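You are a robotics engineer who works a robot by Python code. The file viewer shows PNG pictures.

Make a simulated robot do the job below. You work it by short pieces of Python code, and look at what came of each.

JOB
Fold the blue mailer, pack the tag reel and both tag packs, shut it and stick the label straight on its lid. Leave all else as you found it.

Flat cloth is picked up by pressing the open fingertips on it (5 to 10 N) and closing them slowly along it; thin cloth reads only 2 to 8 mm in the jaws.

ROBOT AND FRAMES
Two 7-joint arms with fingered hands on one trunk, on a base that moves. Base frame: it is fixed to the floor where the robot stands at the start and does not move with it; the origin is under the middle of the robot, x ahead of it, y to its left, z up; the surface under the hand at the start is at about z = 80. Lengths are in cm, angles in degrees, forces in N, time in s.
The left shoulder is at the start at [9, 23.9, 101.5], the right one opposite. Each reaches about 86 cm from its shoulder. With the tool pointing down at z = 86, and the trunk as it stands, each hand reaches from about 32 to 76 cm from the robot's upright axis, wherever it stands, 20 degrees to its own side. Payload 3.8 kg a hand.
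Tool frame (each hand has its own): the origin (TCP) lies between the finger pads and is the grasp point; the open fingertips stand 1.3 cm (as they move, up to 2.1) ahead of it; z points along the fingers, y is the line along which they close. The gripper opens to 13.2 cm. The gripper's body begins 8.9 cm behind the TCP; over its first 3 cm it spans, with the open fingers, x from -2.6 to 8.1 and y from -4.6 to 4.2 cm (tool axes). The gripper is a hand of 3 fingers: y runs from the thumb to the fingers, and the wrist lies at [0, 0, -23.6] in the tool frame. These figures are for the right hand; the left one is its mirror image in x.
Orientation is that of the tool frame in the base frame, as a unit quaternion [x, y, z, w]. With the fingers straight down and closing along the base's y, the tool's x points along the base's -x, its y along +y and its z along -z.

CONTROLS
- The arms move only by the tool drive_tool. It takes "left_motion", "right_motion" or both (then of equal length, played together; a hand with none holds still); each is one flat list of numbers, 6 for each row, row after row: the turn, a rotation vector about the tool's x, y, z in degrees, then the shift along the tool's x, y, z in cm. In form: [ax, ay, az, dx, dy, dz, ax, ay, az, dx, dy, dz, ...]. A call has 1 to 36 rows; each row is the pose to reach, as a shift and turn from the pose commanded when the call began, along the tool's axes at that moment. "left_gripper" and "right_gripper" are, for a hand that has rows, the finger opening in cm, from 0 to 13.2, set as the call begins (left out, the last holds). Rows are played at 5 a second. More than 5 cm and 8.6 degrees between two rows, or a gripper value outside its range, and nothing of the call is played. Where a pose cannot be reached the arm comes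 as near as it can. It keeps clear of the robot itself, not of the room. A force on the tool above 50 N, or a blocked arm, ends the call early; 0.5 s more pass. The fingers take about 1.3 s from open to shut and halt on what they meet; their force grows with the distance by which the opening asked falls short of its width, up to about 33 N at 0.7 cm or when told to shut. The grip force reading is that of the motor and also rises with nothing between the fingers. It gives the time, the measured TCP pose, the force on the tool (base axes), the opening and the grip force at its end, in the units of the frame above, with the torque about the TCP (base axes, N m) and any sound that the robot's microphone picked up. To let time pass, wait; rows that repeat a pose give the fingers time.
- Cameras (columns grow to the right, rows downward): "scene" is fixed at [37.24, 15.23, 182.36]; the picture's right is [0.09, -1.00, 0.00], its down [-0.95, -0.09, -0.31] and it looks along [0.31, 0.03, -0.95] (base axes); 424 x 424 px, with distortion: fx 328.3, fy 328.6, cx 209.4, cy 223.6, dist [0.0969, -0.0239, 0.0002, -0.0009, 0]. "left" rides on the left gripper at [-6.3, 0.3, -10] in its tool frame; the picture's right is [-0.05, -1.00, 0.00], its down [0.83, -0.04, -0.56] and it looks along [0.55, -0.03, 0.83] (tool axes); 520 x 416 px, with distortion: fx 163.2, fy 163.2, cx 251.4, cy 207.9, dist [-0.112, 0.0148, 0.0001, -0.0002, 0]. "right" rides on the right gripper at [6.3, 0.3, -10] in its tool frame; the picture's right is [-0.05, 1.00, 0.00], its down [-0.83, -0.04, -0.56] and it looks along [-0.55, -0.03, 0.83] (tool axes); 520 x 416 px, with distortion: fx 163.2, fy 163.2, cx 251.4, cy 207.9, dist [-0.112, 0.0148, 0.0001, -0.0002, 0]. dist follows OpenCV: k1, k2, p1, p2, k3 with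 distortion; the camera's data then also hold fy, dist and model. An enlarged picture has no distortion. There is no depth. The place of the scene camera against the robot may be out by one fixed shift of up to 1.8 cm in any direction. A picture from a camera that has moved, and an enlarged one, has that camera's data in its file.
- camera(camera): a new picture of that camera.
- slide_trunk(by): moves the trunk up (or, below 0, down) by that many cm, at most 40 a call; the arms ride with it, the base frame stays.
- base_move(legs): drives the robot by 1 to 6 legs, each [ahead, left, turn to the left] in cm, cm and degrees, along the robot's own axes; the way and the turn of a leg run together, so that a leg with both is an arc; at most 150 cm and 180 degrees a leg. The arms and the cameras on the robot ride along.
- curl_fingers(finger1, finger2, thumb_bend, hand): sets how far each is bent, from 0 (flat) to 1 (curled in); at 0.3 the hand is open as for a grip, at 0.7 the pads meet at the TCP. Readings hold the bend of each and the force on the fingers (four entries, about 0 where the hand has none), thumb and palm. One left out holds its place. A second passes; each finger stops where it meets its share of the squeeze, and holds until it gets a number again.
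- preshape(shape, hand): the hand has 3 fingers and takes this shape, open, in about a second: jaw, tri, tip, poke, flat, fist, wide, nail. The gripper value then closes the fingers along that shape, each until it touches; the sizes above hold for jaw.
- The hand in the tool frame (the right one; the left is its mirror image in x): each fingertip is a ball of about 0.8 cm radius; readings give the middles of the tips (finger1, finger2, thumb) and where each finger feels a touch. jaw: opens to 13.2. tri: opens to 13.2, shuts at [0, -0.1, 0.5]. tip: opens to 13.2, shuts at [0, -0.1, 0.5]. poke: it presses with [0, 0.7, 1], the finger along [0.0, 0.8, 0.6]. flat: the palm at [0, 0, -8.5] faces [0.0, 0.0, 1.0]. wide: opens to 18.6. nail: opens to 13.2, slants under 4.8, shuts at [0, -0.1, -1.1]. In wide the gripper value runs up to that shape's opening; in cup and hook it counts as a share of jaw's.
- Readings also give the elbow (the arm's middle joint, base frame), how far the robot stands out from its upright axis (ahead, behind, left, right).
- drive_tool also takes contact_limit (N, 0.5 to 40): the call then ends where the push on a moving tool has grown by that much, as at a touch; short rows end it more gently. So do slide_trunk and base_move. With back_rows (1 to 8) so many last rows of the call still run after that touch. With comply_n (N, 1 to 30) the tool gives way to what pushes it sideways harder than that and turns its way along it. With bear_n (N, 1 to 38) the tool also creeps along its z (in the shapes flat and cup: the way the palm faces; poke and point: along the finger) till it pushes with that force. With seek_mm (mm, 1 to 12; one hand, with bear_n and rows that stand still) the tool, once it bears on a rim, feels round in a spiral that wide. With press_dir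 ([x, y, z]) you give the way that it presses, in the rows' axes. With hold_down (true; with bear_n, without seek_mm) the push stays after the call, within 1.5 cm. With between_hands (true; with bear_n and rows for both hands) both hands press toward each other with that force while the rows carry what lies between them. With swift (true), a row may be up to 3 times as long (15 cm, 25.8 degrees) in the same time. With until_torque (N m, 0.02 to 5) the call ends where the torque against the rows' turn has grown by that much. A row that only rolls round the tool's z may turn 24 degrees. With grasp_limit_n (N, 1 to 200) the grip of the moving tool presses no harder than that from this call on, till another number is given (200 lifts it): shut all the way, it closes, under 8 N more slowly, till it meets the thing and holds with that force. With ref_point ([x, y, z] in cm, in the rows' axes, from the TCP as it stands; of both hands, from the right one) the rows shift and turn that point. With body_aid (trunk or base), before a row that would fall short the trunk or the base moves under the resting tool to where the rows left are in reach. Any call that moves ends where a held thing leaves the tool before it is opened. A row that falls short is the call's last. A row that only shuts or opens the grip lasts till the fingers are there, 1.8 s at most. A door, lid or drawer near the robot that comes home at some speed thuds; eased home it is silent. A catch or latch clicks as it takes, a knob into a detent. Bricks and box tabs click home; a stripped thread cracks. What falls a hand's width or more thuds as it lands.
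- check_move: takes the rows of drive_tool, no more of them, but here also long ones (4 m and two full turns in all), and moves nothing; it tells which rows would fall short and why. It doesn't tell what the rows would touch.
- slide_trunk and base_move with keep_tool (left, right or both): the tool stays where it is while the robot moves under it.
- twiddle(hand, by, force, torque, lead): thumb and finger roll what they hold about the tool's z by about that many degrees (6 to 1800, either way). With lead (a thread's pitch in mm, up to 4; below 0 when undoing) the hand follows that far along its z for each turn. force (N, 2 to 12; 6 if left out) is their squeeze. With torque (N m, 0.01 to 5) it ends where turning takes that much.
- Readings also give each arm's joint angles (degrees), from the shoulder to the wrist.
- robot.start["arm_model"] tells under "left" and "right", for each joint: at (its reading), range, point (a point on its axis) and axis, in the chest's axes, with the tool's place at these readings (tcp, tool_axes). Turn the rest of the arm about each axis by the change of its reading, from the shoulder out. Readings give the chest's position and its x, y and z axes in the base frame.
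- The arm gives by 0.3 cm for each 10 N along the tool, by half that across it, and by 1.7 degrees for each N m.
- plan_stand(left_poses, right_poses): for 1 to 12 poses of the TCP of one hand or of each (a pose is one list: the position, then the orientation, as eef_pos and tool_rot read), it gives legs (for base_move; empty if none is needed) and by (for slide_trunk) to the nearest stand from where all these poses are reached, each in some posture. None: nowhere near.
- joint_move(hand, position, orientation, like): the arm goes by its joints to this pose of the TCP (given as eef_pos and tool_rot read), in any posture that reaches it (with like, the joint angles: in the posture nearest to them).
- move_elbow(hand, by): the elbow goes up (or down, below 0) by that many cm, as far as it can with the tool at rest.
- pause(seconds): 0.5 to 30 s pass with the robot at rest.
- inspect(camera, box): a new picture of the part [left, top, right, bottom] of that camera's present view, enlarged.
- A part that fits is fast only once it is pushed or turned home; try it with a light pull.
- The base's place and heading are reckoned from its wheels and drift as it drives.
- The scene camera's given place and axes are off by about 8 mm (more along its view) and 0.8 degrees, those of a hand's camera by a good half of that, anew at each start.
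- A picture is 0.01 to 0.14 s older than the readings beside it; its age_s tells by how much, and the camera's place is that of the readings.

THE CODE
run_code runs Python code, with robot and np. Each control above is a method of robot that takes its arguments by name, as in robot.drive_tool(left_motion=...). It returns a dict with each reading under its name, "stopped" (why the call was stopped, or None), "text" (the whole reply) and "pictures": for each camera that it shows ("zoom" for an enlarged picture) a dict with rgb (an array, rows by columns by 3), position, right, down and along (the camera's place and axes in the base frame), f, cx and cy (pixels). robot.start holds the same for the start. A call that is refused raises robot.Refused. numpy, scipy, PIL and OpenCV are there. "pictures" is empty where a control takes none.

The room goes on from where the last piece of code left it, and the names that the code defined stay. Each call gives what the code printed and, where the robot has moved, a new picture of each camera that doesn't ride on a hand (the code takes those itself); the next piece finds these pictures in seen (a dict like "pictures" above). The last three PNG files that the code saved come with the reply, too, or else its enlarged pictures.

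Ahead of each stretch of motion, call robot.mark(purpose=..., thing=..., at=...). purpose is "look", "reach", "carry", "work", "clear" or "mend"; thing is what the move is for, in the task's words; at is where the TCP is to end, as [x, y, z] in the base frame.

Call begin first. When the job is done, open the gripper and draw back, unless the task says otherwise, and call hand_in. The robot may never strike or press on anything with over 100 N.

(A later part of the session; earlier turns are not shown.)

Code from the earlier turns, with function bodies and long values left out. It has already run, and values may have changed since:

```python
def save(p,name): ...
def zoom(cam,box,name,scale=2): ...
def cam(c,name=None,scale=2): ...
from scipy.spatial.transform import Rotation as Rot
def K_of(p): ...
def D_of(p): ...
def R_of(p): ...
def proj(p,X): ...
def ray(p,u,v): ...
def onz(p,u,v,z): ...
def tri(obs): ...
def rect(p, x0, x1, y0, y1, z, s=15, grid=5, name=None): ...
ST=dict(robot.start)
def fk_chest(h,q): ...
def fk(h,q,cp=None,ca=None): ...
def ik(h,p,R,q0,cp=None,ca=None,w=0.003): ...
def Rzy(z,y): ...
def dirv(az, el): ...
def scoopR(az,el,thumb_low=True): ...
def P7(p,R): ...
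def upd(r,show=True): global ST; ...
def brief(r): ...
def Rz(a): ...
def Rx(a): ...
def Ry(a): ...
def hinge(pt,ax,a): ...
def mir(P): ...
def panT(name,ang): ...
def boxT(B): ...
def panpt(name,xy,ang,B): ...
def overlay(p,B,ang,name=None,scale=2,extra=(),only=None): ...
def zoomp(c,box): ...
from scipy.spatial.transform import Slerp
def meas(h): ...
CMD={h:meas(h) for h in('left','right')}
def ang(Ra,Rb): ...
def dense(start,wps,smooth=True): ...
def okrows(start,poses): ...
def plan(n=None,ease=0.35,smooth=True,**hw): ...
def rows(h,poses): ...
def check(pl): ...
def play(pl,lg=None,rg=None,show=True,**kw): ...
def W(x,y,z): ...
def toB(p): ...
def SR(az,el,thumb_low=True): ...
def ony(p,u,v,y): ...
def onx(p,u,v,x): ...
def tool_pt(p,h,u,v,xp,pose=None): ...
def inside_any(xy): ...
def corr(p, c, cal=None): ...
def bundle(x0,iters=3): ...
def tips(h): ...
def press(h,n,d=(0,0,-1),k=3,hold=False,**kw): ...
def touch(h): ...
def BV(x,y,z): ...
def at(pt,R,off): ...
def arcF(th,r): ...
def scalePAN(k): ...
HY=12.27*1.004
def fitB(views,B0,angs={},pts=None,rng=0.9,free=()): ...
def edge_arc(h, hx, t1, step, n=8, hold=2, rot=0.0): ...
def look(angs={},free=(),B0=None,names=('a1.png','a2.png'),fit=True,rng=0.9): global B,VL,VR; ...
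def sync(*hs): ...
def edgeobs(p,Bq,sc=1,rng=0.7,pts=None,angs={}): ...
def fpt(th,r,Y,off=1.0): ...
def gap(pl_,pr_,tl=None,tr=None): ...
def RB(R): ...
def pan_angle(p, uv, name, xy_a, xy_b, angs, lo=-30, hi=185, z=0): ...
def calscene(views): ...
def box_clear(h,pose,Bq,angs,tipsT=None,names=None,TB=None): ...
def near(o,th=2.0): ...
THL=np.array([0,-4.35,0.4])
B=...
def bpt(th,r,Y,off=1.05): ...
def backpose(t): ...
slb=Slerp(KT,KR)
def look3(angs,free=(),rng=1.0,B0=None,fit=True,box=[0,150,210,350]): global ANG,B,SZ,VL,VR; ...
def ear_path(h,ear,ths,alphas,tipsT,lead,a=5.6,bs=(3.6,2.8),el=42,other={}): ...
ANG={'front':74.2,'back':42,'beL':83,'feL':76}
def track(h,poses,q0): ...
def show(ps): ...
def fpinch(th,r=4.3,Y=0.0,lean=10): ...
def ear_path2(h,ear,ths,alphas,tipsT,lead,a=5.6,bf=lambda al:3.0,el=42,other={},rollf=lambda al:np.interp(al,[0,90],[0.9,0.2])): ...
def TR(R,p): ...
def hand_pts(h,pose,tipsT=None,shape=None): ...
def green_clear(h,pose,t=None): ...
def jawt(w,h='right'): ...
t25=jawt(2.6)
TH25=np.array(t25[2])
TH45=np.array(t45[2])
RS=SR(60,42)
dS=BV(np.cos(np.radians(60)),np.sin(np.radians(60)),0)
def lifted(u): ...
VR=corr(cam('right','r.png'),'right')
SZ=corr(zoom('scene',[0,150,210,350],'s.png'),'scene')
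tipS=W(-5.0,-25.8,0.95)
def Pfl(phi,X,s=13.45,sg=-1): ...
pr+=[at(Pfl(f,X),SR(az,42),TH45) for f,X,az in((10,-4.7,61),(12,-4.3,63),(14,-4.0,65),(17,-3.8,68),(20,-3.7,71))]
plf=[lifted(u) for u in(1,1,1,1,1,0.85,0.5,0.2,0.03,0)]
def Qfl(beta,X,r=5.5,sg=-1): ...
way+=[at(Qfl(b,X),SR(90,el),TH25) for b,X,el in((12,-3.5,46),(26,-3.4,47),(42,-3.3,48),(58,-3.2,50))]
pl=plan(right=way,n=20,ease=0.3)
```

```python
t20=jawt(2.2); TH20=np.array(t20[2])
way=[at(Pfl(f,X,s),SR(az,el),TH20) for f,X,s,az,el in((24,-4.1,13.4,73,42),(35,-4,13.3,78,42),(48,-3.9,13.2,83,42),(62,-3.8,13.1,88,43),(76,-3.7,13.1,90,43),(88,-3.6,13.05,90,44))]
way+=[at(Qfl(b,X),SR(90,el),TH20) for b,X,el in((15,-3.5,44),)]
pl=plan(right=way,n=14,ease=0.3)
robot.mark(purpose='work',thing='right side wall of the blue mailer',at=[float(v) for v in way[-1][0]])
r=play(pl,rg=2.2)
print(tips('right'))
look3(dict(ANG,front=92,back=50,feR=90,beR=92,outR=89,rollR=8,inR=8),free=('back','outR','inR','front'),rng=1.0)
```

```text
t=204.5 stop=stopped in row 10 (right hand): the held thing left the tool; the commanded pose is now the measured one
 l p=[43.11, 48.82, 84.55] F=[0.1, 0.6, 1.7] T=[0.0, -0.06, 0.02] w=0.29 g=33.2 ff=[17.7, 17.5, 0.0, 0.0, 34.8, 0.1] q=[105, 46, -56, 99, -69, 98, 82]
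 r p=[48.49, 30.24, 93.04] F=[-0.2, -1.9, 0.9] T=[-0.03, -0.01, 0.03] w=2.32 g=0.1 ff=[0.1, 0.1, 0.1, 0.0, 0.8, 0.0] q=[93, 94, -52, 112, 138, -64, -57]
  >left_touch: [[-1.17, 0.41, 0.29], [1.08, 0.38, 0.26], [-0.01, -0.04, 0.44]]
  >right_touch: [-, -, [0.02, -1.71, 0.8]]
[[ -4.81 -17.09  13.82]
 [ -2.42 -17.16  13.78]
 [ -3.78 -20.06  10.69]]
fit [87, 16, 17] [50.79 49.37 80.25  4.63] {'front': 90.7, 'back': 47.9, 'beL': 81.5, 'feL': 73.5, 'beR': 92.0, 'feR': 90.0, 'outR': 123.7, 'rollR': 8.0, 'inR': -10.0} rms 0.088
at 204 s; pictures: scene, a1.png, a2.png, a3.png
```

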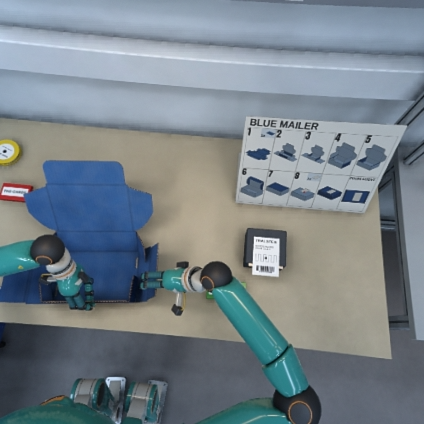

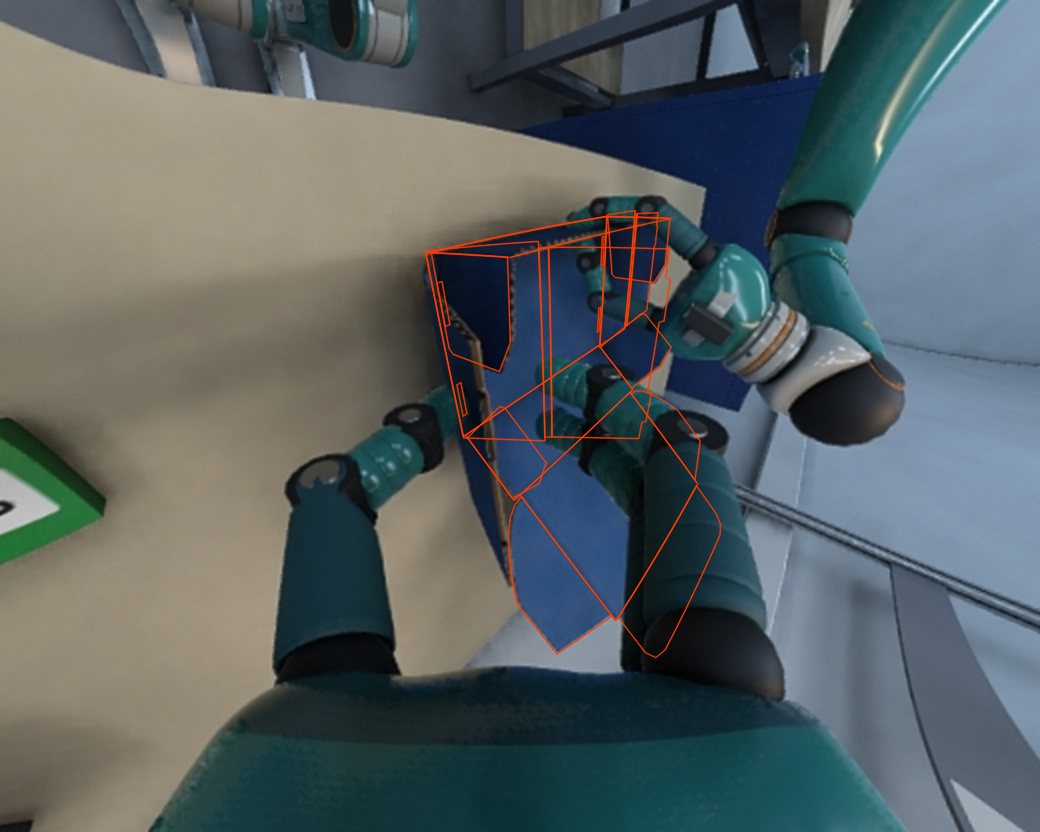

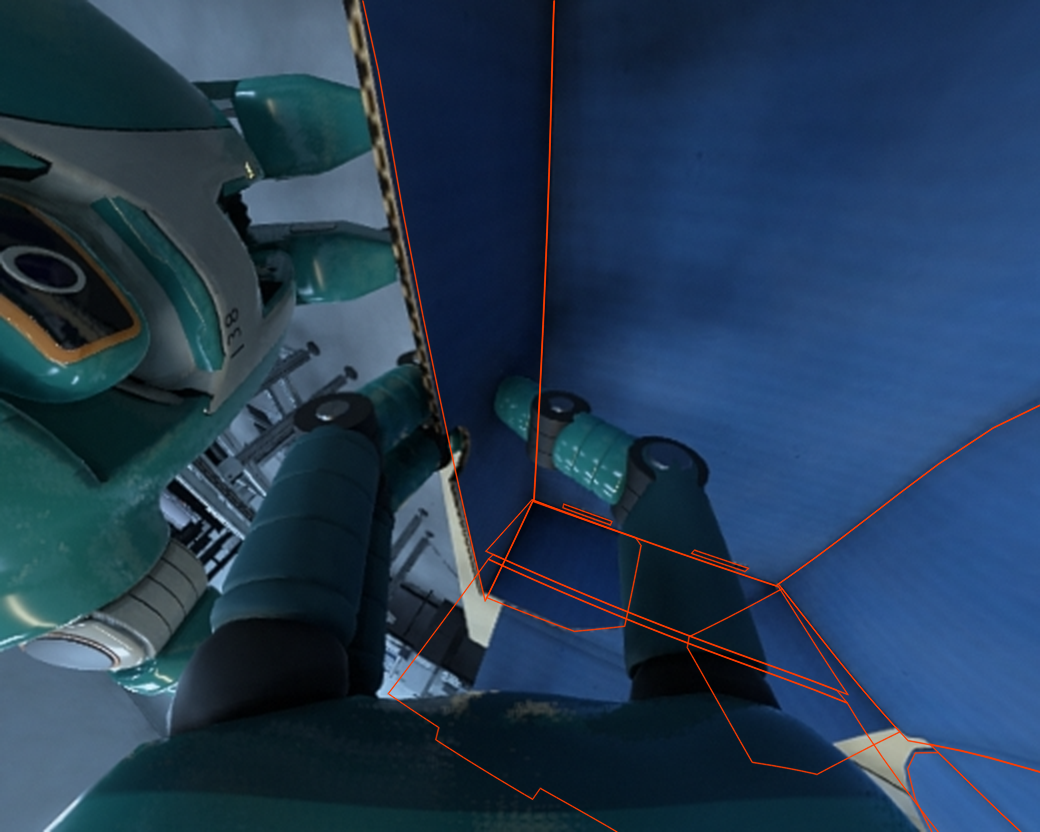

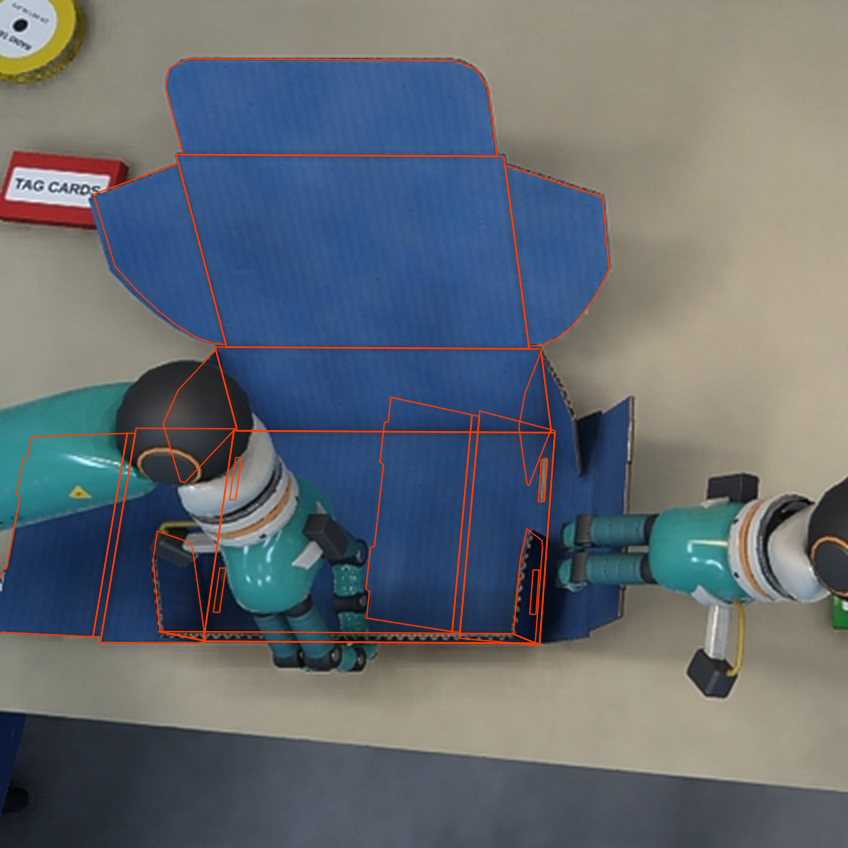

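```python
sync()
look3(dict(ANG,front=91,back=48,feR=88,beR=64,outR=56,rollR=4,inR=4),free=('back','outR','inR'),rng=0.9)
way=[at(Pfl(f,X,s),SR(az,el),TH20) for f,X,s,az,el in((68,-3.8,13.1,89,43),(78,-3.7,13.1,90,43),(88,-3.6,13.05,90,44))]
way+=[at(Qfl(b,X),SR(90,el),TH20) for b,X,el in((15,-3.5,44),)]
pr=plan(right=way,n=8,ease=0.3)['right']
pL0,RL0=CMD['left']; plf=[(pL0+np.array([0,0,-0.38*min(1,(i+1)/2)]),RL0) for i in range(len(pr))]
r=play({'left':plf,'right':pr})
print(tips('right'))
look3(dict(ANG,front=92,feR=90,beR=92,outR=89,rollR=8,inR=8),free=('back',),rng=0.8)
```

```text
fit [104, 16, 15] [50.82 49.34 80.25  4.68] {'front': 91.0, 'back': 48.0, 'beL': 81.5, 'feL': 73.5, 'beR': 64.0, 'feR': 88.0, 'outR': 55.2, 'rollR': 4.0, 'inR': 5.4} rms 0.064
t=206.6 stop=None
 l p=[43.13, 48.82, 84.51] F=[-0.7, 1.4, 9.5] T=[-0.03, -0.06, 0.01] w=0.31 g=33.0 ff=[18.2, 17.6, 0.1, 0.0, 36.5, 0.1] q=[104, 46, -56, 99, -69, 98, 81]
 r p=[48.07, 38.31, 94.97] F=[-0.7, -1.3, 0.2] T=[-0.01, -0.04, 0.03] w=2.13 g=0.2 ff=[0.0, 0.1, 0.0, 0.0, 0.9, 0.0] q=[102, 82, -54, 113, 129, -63, -42]
  >left_touch: [[-1.13, 0.41, 0.31], [1.16, 0.44, 0.22], [-0.02, -0.01, 0.42]]
  >right_touch: [-, -, [-0.01, -1.46, 1.04]]
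   left err [0.02 0.   0.34] 0.3
   right err [-0.14  0.02 -0.11] 0.1
[[ -4.83  -9.11  15.72]
 [ -2.44  -9.08  15.68]
 [ -3.61 -11.81  13.05]]
fit [86, 19, 8] [50.73 49.41 80.25  4.62] {'front': 92.0, 'back': 46.7, 'beL': 81.5, 'feL': 73.5, 'beR': 92.0, 'feR': 90.0, 'outR': 89.0, 'rollR': 8.0, 'inR': 8.0} rms 0.097
at 207 s; pictures: scene, a1.png, a2.png, a3.png
```

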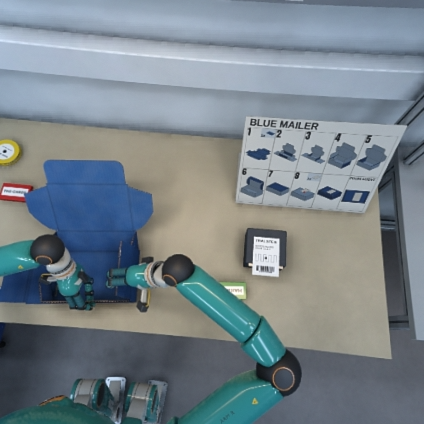

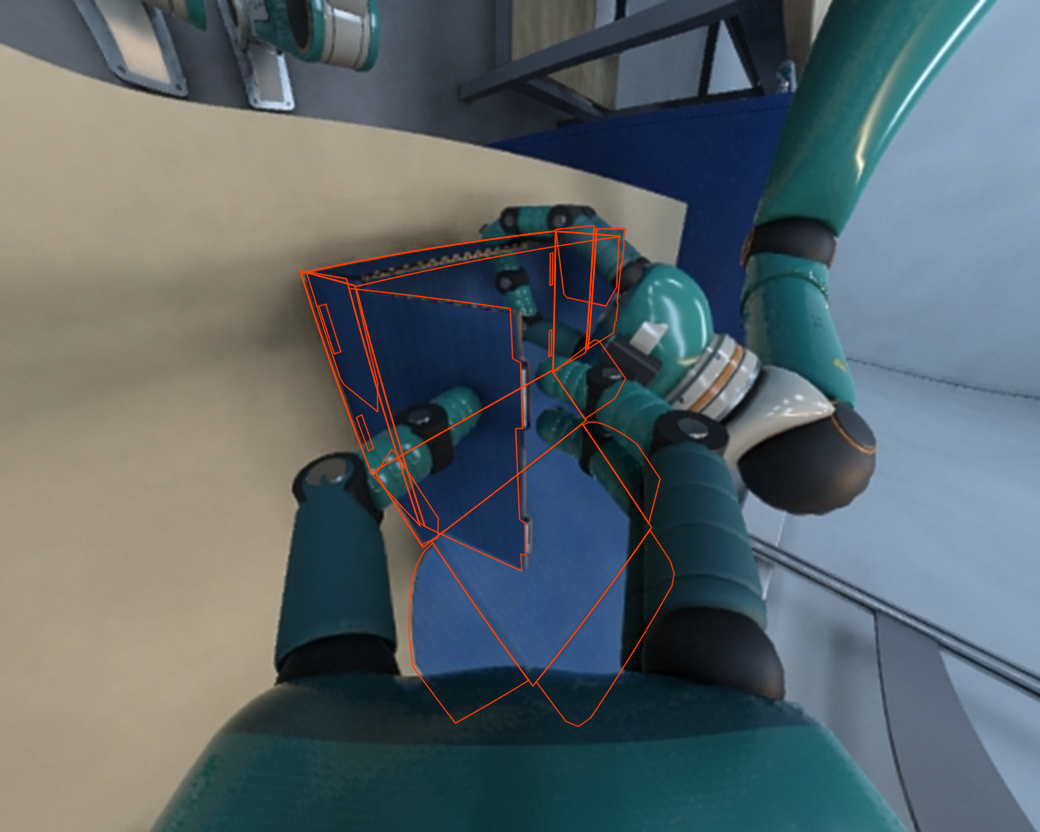

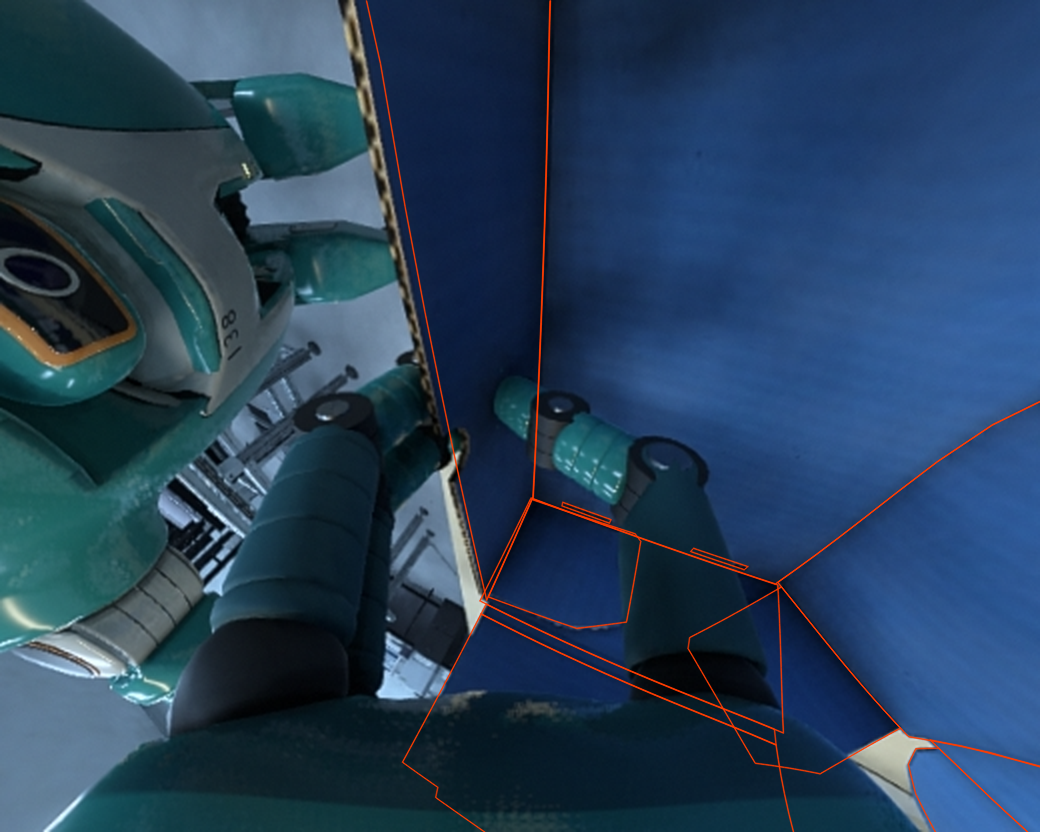

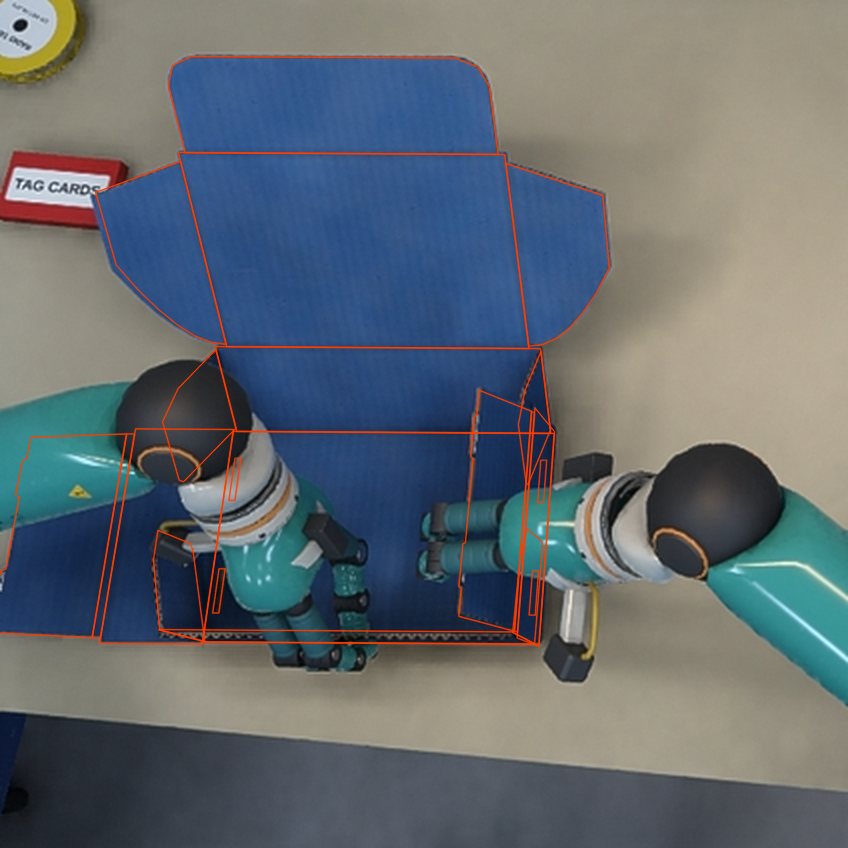

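```python
way=[at(Qfl(b,X,5.4),SR(90,el),TH20) for b,X,el in((26,-3.5,45),(38,-3.4,46),(50,-3.3,47),(60,-3.2,48))]
print(gap(CMD['left'],way[-1],None,t20))
pl=plan(right=way,n=7,ease=0.4)
robot.mark(purpose='work',thing='right inner wall of the blue mailer (roll over)',at=[float(v) for v in way[-1][0]])
r=play(pl)
print(tips('right'))
look3(dict(ANG,front=92,feR=90,beR=108,outR=90,rollR=48,inR=12,back=44),free=('back',),rng=0.8)
```

```text
(2.0, 48, 16)
t=208.4 stop=None
 l p=[43.13, 48.82, 84.51] F=[0.2, 2.0, 9.2] T=[-0.02, -0.06, 0.04] w=0.31 g=32.1 ff=[18.3, 17.5, 0.0, 0.1, 36.6, 0.0] q=[104, 46, -56, 99, -69, 98, 81]
 r p=[47.98, 42.07, 93.03] F=[-0.3, -4.2, 2.0] T=[-0.12, 0.03, -0.01] w=2.06 g=0.0 ff=[0.0, 0.0, 0.0, 0.0, 3.6, 0.1] q=[106, 74, -58, 114, 120, -62, -33]
  >left_touch: [[-1.18, 0.47, 0.33], [1.11, 0.5, 0.23], [-0.04, 0.01, 0.4]]
  >right_touch: [-, -, [0.07, -2.12, 1.45]]
   right err [-0.12 -0.15  0.01] 0.1
[[-4.52 -5.36 13.66]
 [-2.13 -5.33 13.62]
 [-3.3  -8.24 11.18]]
fit [85, 16, 1] [50.77 49.34 80.25  4.63] {'front': 92.0, 'back': 48.4, 'beL': 81.5, 'feL': 73.5, 'beR': 108.0, 'feR': 90.0, 'outR': 90.0, 'rollR': 48.0, 'inR': 12.0} rms 0.066
at 208 s; pictures: scene, a1.png, a2.png, a3.png
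```

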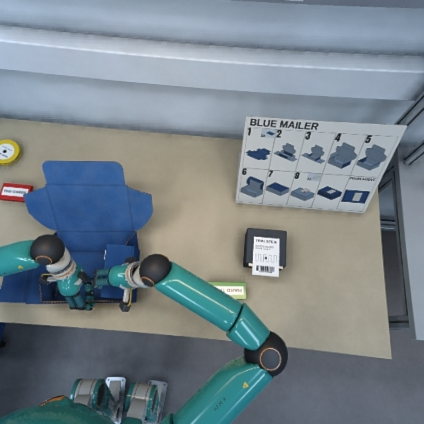

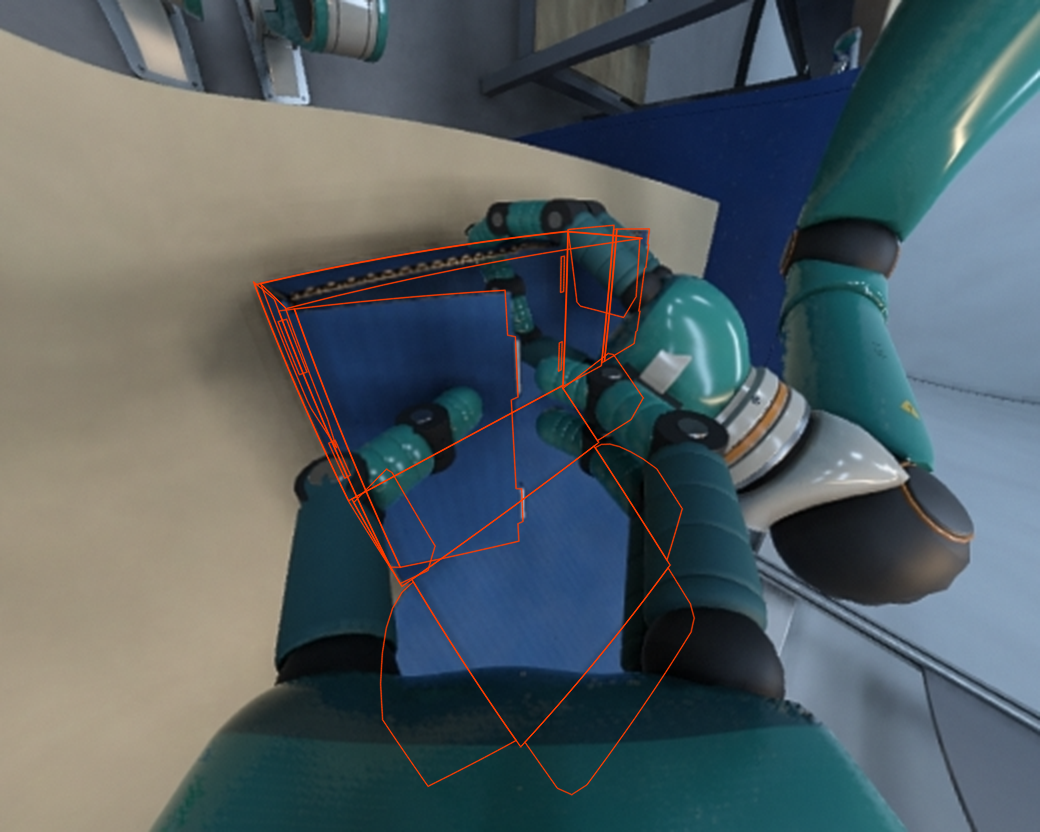

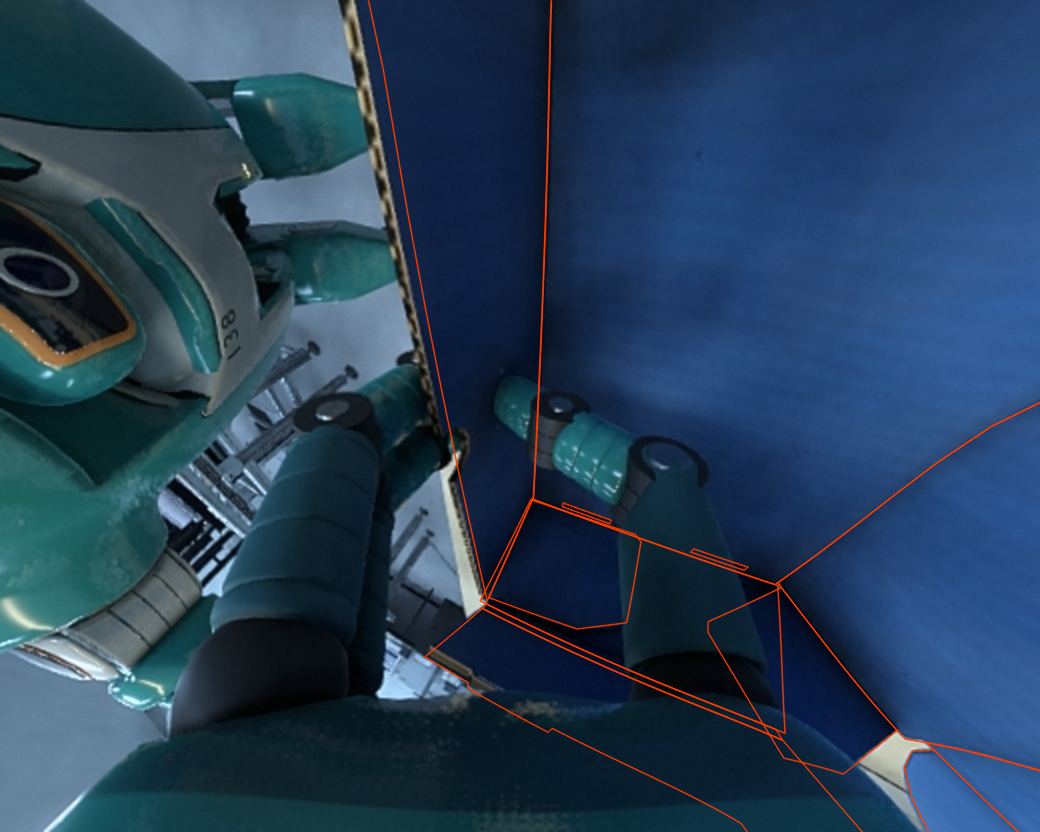

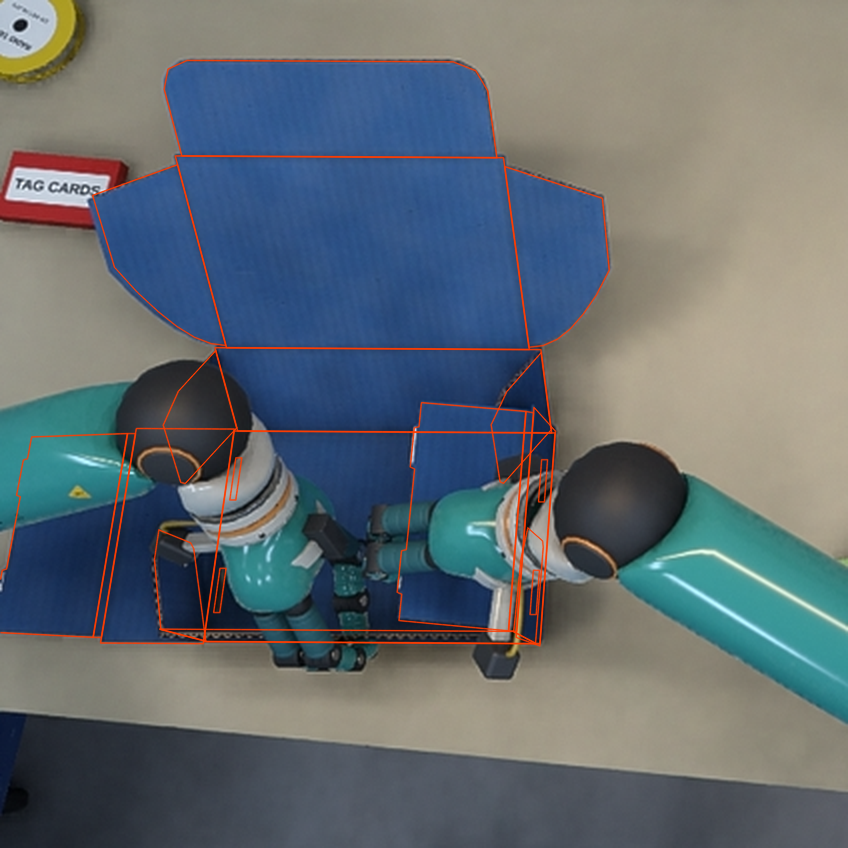

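```python
for t in (48,60,75,87): 
    ps=backpose(t); show(ps); print(toB(ps[0]+ps[1]@THL), np.linalg.norm(ps[0]-ps[1][:,2]*23.6-np.array([11,71,101.5])).round(1))
print(slb.times, slb.rotations.as_matrix() if hasattr(slb,'rotations') else '')
t7=jawt(7,'left')
pL0,RL0=CMD['left']
b48=backpose(46.5); pre48=(b48[0]+BV(-0.5,8.6,1.5),b48[1])
w1=(pL0-RL0[:,2]*4.0+BV(0,0.6,0.3),RL0); w2=(W(-2.5,8.5,14.5),Slerp([0,1],Rot.from_matrix([RL0,b48[1]]))(0.25).as_matrix())
w3=(W(7.5,19.5,16.5),Slerp([0,1],Rot.from_matrix([RL0,b48[1]]))(0.7).as_matrix())
pl=plan(left=[w1,w2,w3,pre48,b48],ease=0.2); check(pl)
Q=track('left',pl['left'],ST['left_joint angles'])
for (q,e),ps in zip(Q,pl['left']): print(toB(ps[0]),np.round(q),round(e,2),fk('left',q)[2][3],near(box_clear('left',ps,B,ANG,t7),1.5),gap(ps,CMD['right'],t7,t20)[0])
```

```text
p [17.15 11.65 14.92] x [0.82 0.08 0.57] y [-0.51 -0.35  0.78] z [ 0.26 -0.93 -0.25]
[19.57 12.6  11.41] 51.6
p [13.77 11.82 16.49] x [ 0.69 -0.01  0.73] y [-0.69 -0.32  0.65] z [ 0.23 -0.95 -0.23]
[16.94 12.6  13.59] 49.1
p [ 9.3  12.02 17.52] x [ 0.49 -0.1   0.86] y [-0.84 -0.29  0.45] z [ 0.21 -0.95 -0.23]
[13.11 12.6  15.47] 45.3
p [ 5.7  12.03 17.66] x [ 0.36 -0.16  0.92] y [-0.9  -0.29  0.31] z [ 0.22 -0.94 -0.25]
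[ 9.78 12.6  16.22] 41.4
[  8  35  70 105 150] [[[ 0.94  0.23  0.26]
  [ 0.34 -0.63 -0.7 ]
  [-0.    0.75 -0.67]]

 [[ 0.91 -0.29  0.28]
  [ 0.17 -0.35 -0.92]
  [ 0.37  0.89 -0.27]]

 [[ 0.55 -0.81  0.2 ]
  [-0.08 -0.29 -0.95]
  [ 0.83  0.51 -0.22]]

 [[ 0.16 -0.96  0.25]
  [-0.24 -0.28 -0.93]
  [ 0.96  0.09 -0.27]]]
check: 15 rows; every row is in reach
left fingertips at the last pose, as now bent (base frame): [[66.1, 61.4, 94.7], [68.1, 61.8, 96.1], [67.6, 62.4, 94.5]]
[-6.25  1.01  7.11] [107.  47. -55.  96. -66. 101.  80.] 0.01 [ 42.55  80.72 100.77] {} 4.0
[-5.09  2.65  9.82] [106.  51. -52.  96. -63. 101.  80.] 0.01 [ 41.79  82.93 101.65] {} 6.4
[-4.04  5.12 12.4 ] [105.  57. -48.  97. -59.  99.  81.] 0.01 [ 40.27  86.16 102.21] {} 7.7
[-2.88  7.82 14.23] [102.  63. -44.  97. -55.  97.  81.] 0.01 [ 38.3   89.32 102.4 ] {} 10.0
[-1.37 10.33 15.  ] [ 97.  68. -40.  96. -52.  95.  79.] 0.01 [ 36.17  92.   102.16] {} 12.1
[ 0.45 13.1  15.59] [ 93.  73. -37.  94. -49.  92.  77.] 0.01 [ 33.97  94.28 101.96] {} 14.8
[ 2.51 15.8  16.06] [ 88.  77. -34.  91. -46.  89.  75.] 0.01 [ 32.03  95.96 101.76] {} 17.5
[ 4.73 18.02 16.37] [ 84.  79. -32.  87. -43.  87.  73.] 0.01 [ 30.63  97.01 101.44] {} 20.1
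[ 7.05 19.37 16.5 ] [ 81.  80. -31.  83. -40.  83.  72.] 0.01 [ 29.84  97.54 100.87] {} 22.0
[ 9.85 19.87 16.48] [ 79.  79. -30.  80. -38.  79.  72.] 0.0 [29.89 97.44 99.98] {} 23.5
[13.29 20.15 16.4 ] [ 79.  76. -30.  75. -38.  75.  73.] 0.01 [30.68 96.76 98.93] {} 25.0
[16.08 20.25 16.27] [ 78.  74. -29.  72. -37.  71.  74.] 0.0 [31.09 96.3  97.92] {} 26.4
[17.31 19.87 16.07] [ 76.  73. -28.  73. -36.  66.  75.] 0.01 [30.99 96.24 97.21] {} 26.7
[17.68 16.39 15.45] [ 78.  71. -30.  75. -38.  62.  77.] 0.01 [32.04 95.25 96.59] {'dustL': (-0.0, 25)} 24.1
[17.54 11.63 14.67] [ 80.  68. -33.  79. -41.  56.  80.] 0.02 [33.25 94.   95.87] {'lid': (1.1, 24), 'dustL': (-0.2, 28)} 20.5
at 208 s; pictures: scene
```

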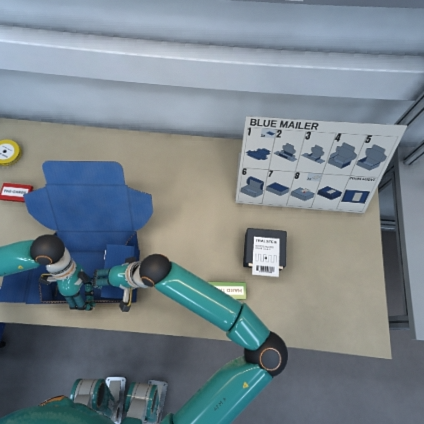

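```python
b43=backpose(43.5); pre43=(b43[0]+BV(-0.5,8.8,1.0),b43[1])
sl_=Slerp([0,1],Rot.from_matrix([RL0,b43[1]]))
w1=(pL0-RL0[:,2]*4.0+BV(0,0.6,0.3),RL0); w2=(W(-2.5,8.5,14.5),sl_(0.25).as_matrix()); w3=(W(7.5,19.5,16.2),sl_(0.7).as_matrix())
plf=[CMD['left']]+plan(left=[w1,w2,w3,pre43,b43],ease=0.4)['left']
rq=at(Qfl(63,-3.2,5.1),SR(90,48),TH20)
pr=[rq]*len(plf)
for ps in plf[-4:]: print(near(box_clear('left',ps,B,ANG,t7),1.5))
robot.mark(purpose='reach',thing='lid of the blue mailer (to raise the back wall)',at=[float(v) for v in b43[0]])
r=play({'left':plf,'right':pr},lg=7)
look3(dict(ANG,front=86,rollR=50),free=('back','front'),rng=1.0)
```

```text
{}
{}
{'dustL': (0.7, 28)}
{'dustL': (0.4, 33)}
t=212.7 stop=None
 l p=[68.14, 62.43, 94.26] F=[0.2, 0.0, -0.3] T=[-0.01, -0.02, 0.02] w=6.93 g=0.1 ff=[0.0, 0.0, 0.0, 0.0, 0.1, 0.0] q=[81, 66, -35, 77, -42, 56, 82]
 r p=[48.19, 42.13, 92.5] F=[-0.3, -0.6, 0.2] T=[0.0, -0.03, 0.01] w=2.21 g=0.1 ff=[0.1, 0.3, 0.0, 0.0, 0.1, 0.1] q=[105, 74, -58, 114, 120, -62, -34]
  >right_touch: [-, [-1.8, 2.9, 0.25], -]
   left err [ 0.05  0.04 -0.14] 0.5
   right err [ 0.04  0.05 -0.17] 0.2
fit [3, 0, 3] [49.57 50.48 80.25  2.05] {'front': 95.0, 'back': 42.5, 'beL': 81.5, 'feL': 73.5, 'beR': 108.0, 'feR': 90.0, 'outR': 90.0, 'rollR': 50.0, 'inR': 12.0} rms 0.098
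at 213 s; pictures: scene, a1.png, a2.png, a3.png
```

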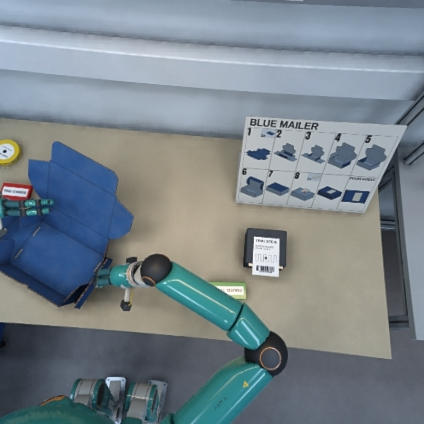

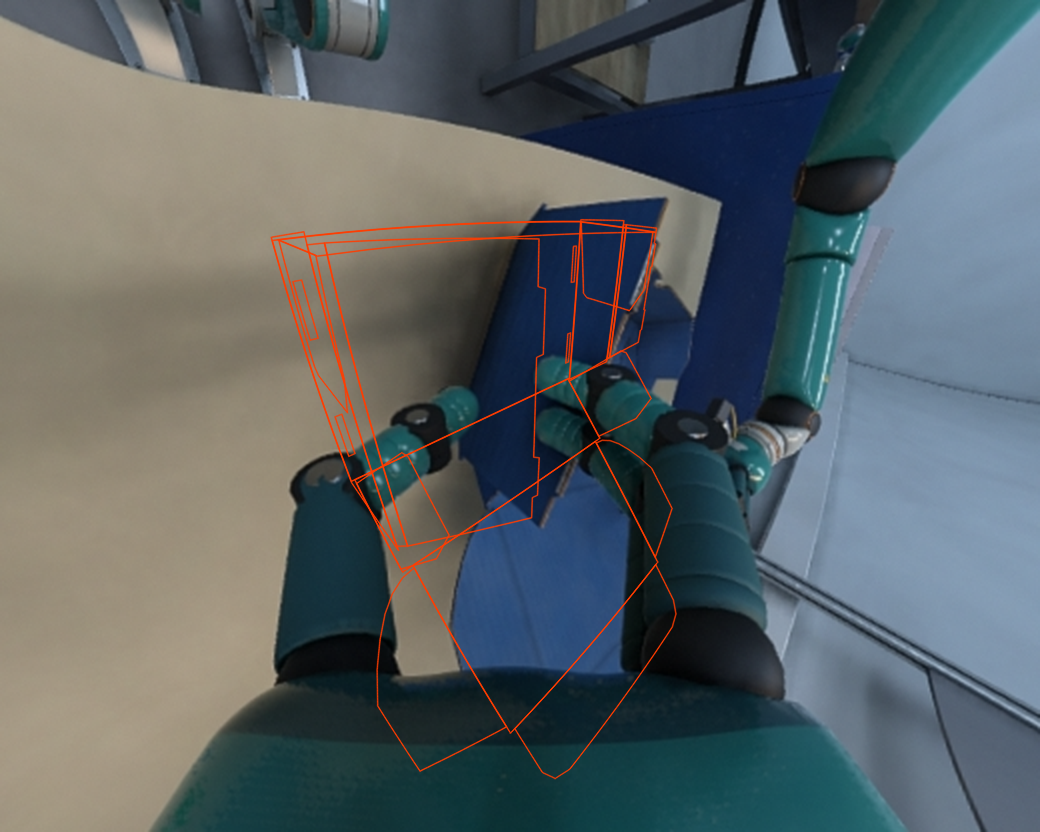

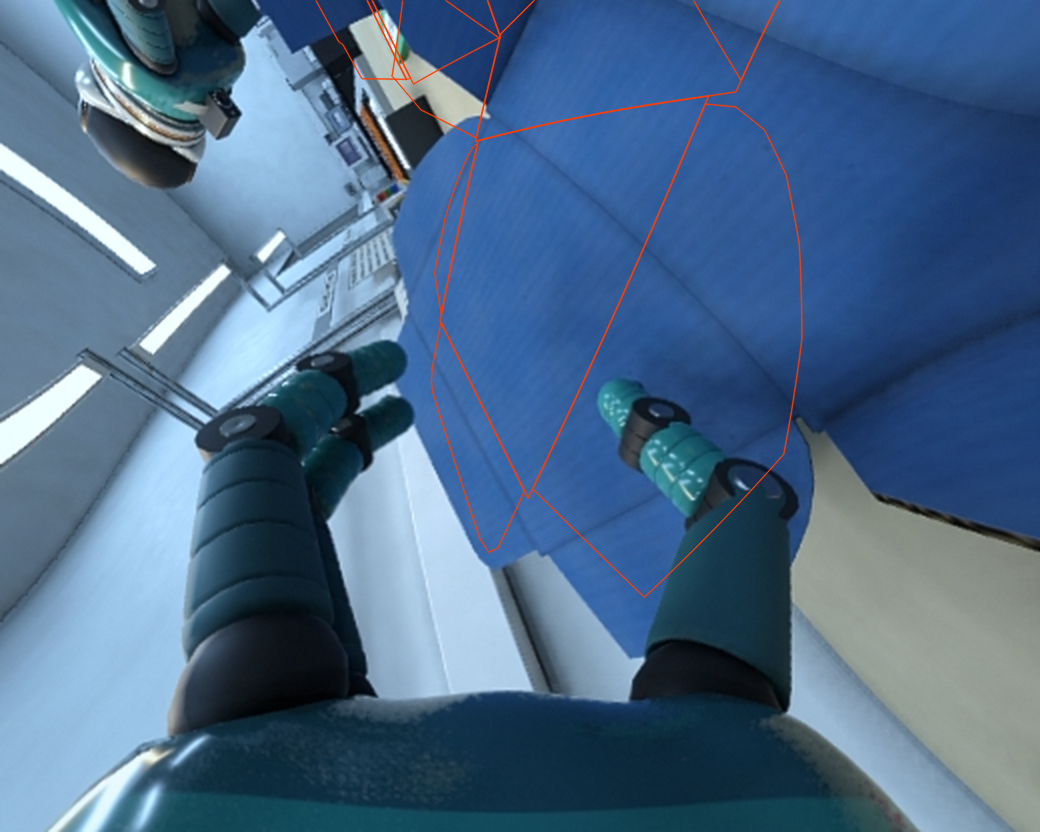

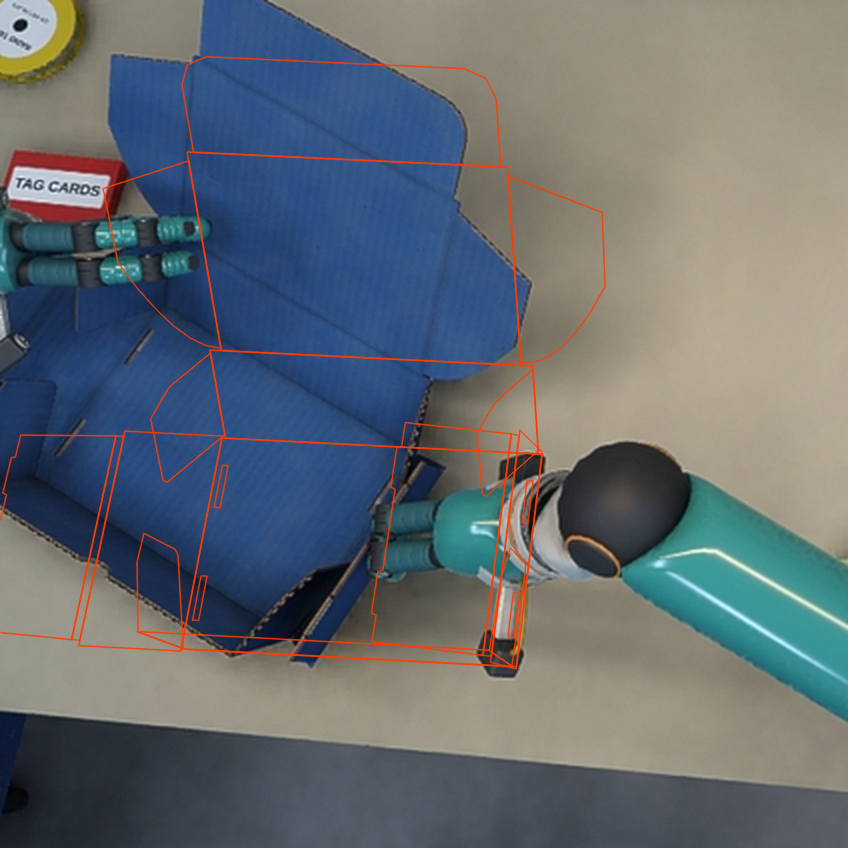

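```python
SZ=corr(zoom('scene',[0,120,220,340],'s.png'),'scene'); VL=corr(cam('left','l.png'),'left'); VR=corr(cam('right','r.png'),'right')
print(ST['text'])
```

```text
t: 212.7
left_eef_pos: [68.14, 62.43, 94.26]
left_tool_rot: [0.786, -0.106, 0.242, 0.558]
left_force: [0.2, 0.0, -0.3]
left_wrist_torque: [-0.01, -0.02, 0.02]
left_width: 6.93
left_finger_force: 0.1
left_shape: jaw
left_bend: [0.49, 0.49, 0.49]
left_finger forces: [0.0, 0.0, 0.0, 0.0, 0.1, 0.0]
left_fingertips: [[-1.22, 4.33, 0.48], [1.25, 4.34, 0.49], [-0.03, -4.39, 0.37]]
left_joint angles: [81.0, 66.4, -34.6, 76.8, -41.9, 56.2, 82.5]
left_elbow: [33.81, 93.6, 95.96]
right_eef_pos: [48.19, 42.13, 92.5]
right_tool_rot: [-0.036, 0.933, 0.359, -0.015]
right_force: [-0.3, -0.6, 0.2]
right_wrist_torque: [0.0, -0.03, 0.01]
right_width: 2.21
right_finger_force: 0.1
right_shape: jaw
right_bend: [0.63, 0.63, 0.63]
right_finger forces: [0.1, 0.3, 0.0, 0.0, 0.1, 0.1]
right_fingertips: [[1.19, 1.87, 0.5], [-1.24, 1.83, 0.52], [0.04, -1.99, 0.42]]
right_touch: [-, [-1.8, 2.9, 0.25], -]
right_joint angles: [105.1, 74.5, -57.6, 114.3, 119.7, -61.7, -33.5]
right_elbow: [34.53, 1.08, 105.32]
left joints allow a turn about the tool's z of: [260.0, -140.0]
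right joints allow a turn about the tool's z of: [240.0, -140.0]
trunk travel left (down, up): [-32.9, 15.3]
robot x, y, heading: [1.99, 47.22, -0.2]
stands out: [69.5, 28.2, 53.7, 52.8]
chest position: [7.11, 47.17, 102.91]
chest axes: [[0.8602, -0.0039, -0.51], [0.0045, 1.0, 0.0], [0.51, -0.0022, 0.8602]]
at 213 s; pictures: s.png, l.png, r.png
```

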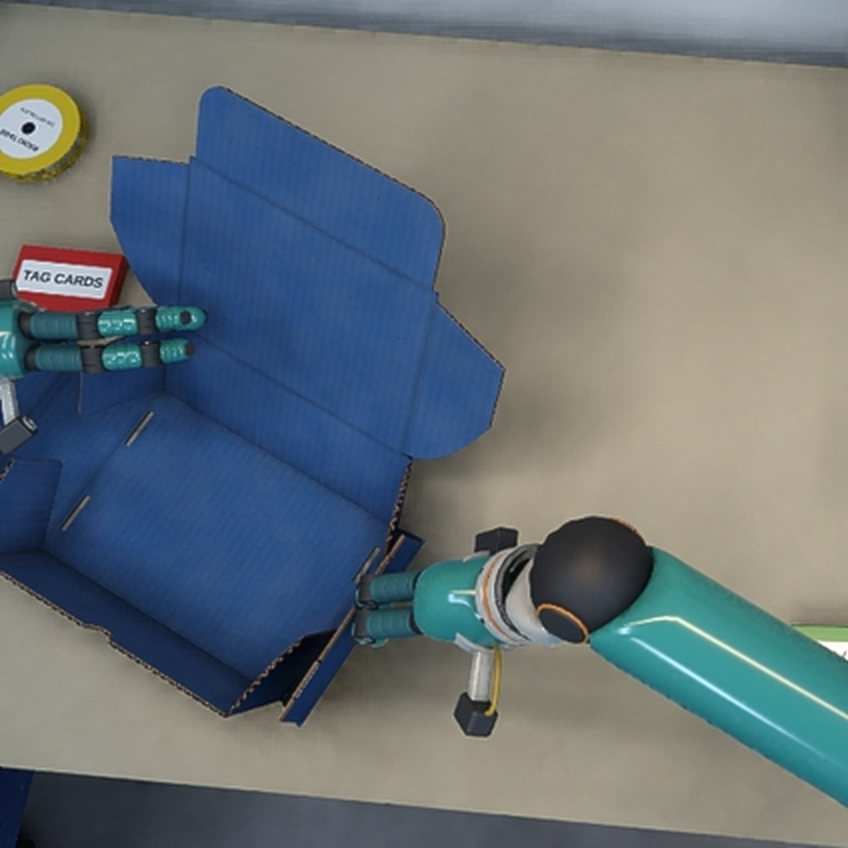

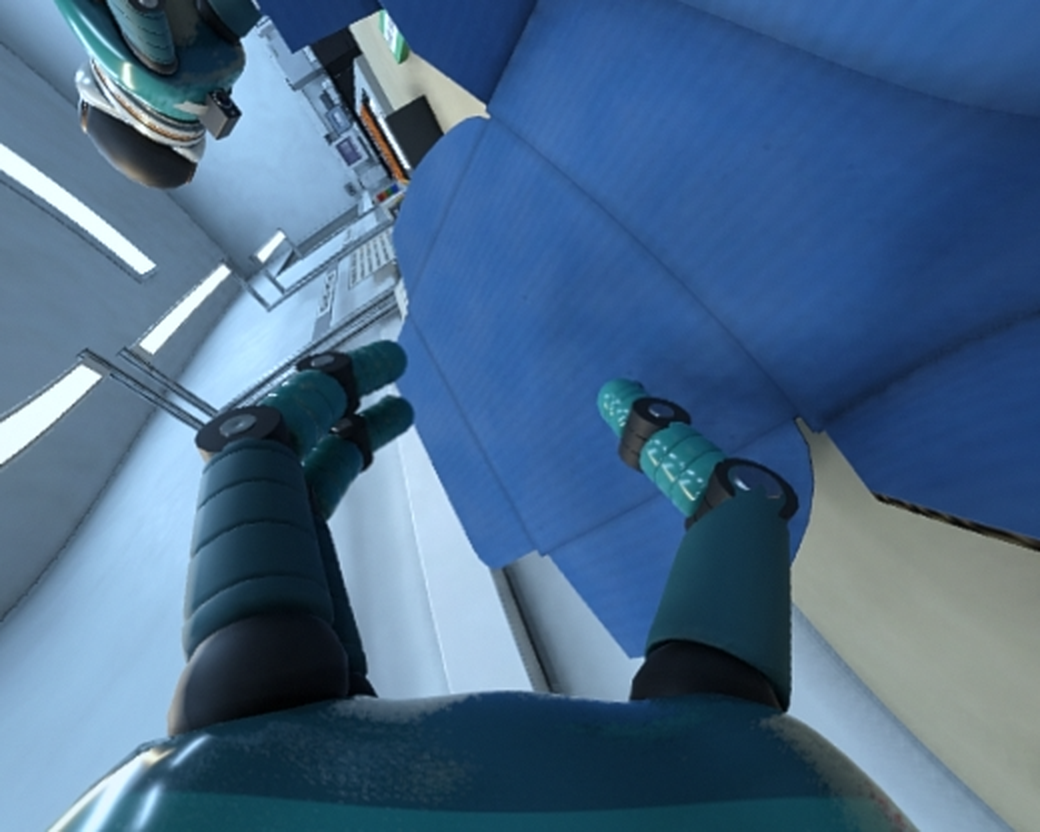

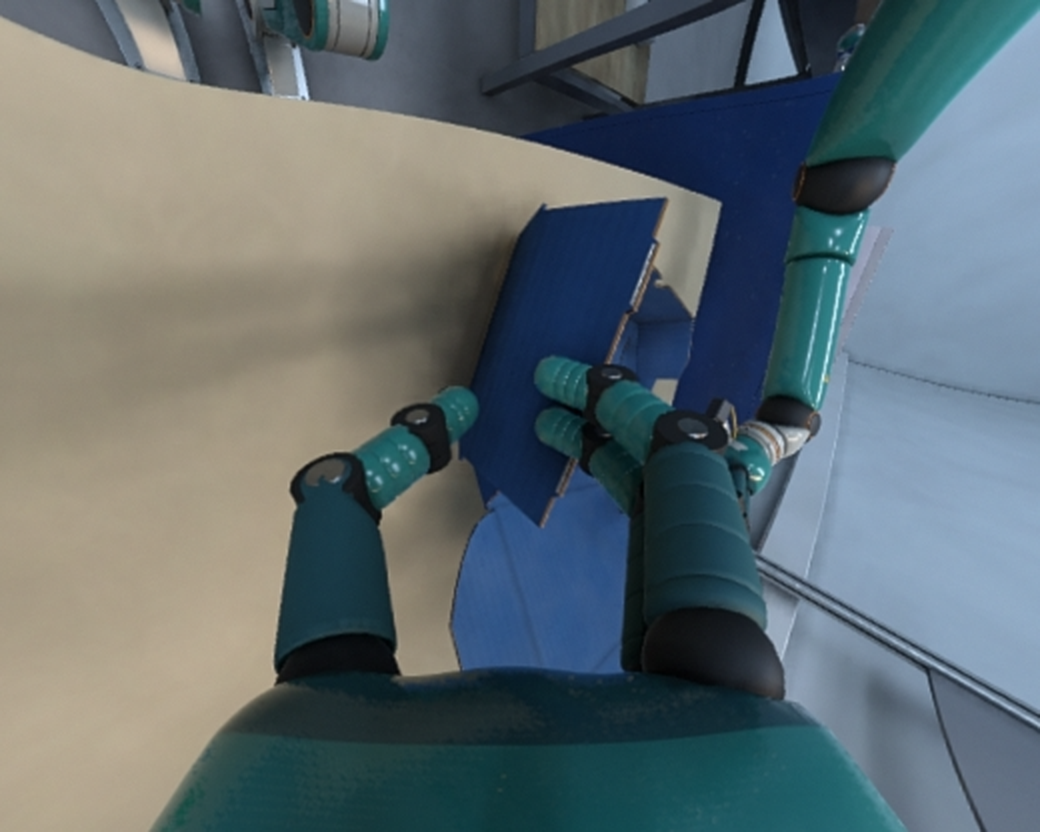

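```python
bl=onz(SZ,165/2,393/2,80.25); fl=onz(SZ,47/2,550/2,80.25); print(bl,fl,np.linalg.norm(bl-fl))
ex=(bl-fl)/np.linalg.norm(bl-fl); yaw=np.degrees(np.arctan2(ex[1],ex[0])); ey=np.array([-ex[1],ex[0],0]); c=(bl+fl)/2-ey*HY; print(c,yaw)
print('red',[onz(SZ,u/2,v/2,82.0) for u,v in((22,246),(122,254))],'reel',onz(SZ,28/2,127/2,82.2))
look3(dict(ANG,front=70,back=47,feR=72,beR=70,outR=68,rollR=25,inR=3),free=('back','front'),rng=1.0,B0=[c[0],c[1],80.25,yaw])
print('red now (same framing as before)',[onz(SZ,u/2,v/2,82.0) for u,v in((13,152),(122,160))])
```

```text
[66.77 69.63 80.25] [52.74 76.02 80.25] 15.420844625703893
[54.65 61.61 80.25] -24.481810274976
red [array([78.32, 84.12, 82.  ]), array([78.33, 75.34, 82.  ])] reel [89.59 86.56 82.2 ]
fit [88, 18, 25] [ 54.78  62.38  80.25 -24.79] {'front': 77.0, 'back': 48.5, 'beL': 81.5, 'feL': 73.5, 'beR': 70.0, 'feR': 72.0, 'outR': 68.0, 'rollR': 25.0, 'inR': 3.0} rms 0.088
red now (same framing as before) [array([78.28, 84.15, 82.  ]), array([78.35, 75.24, 82.  ])]
at 213 s; pictures: a1.png, a2.png, a3.png
```

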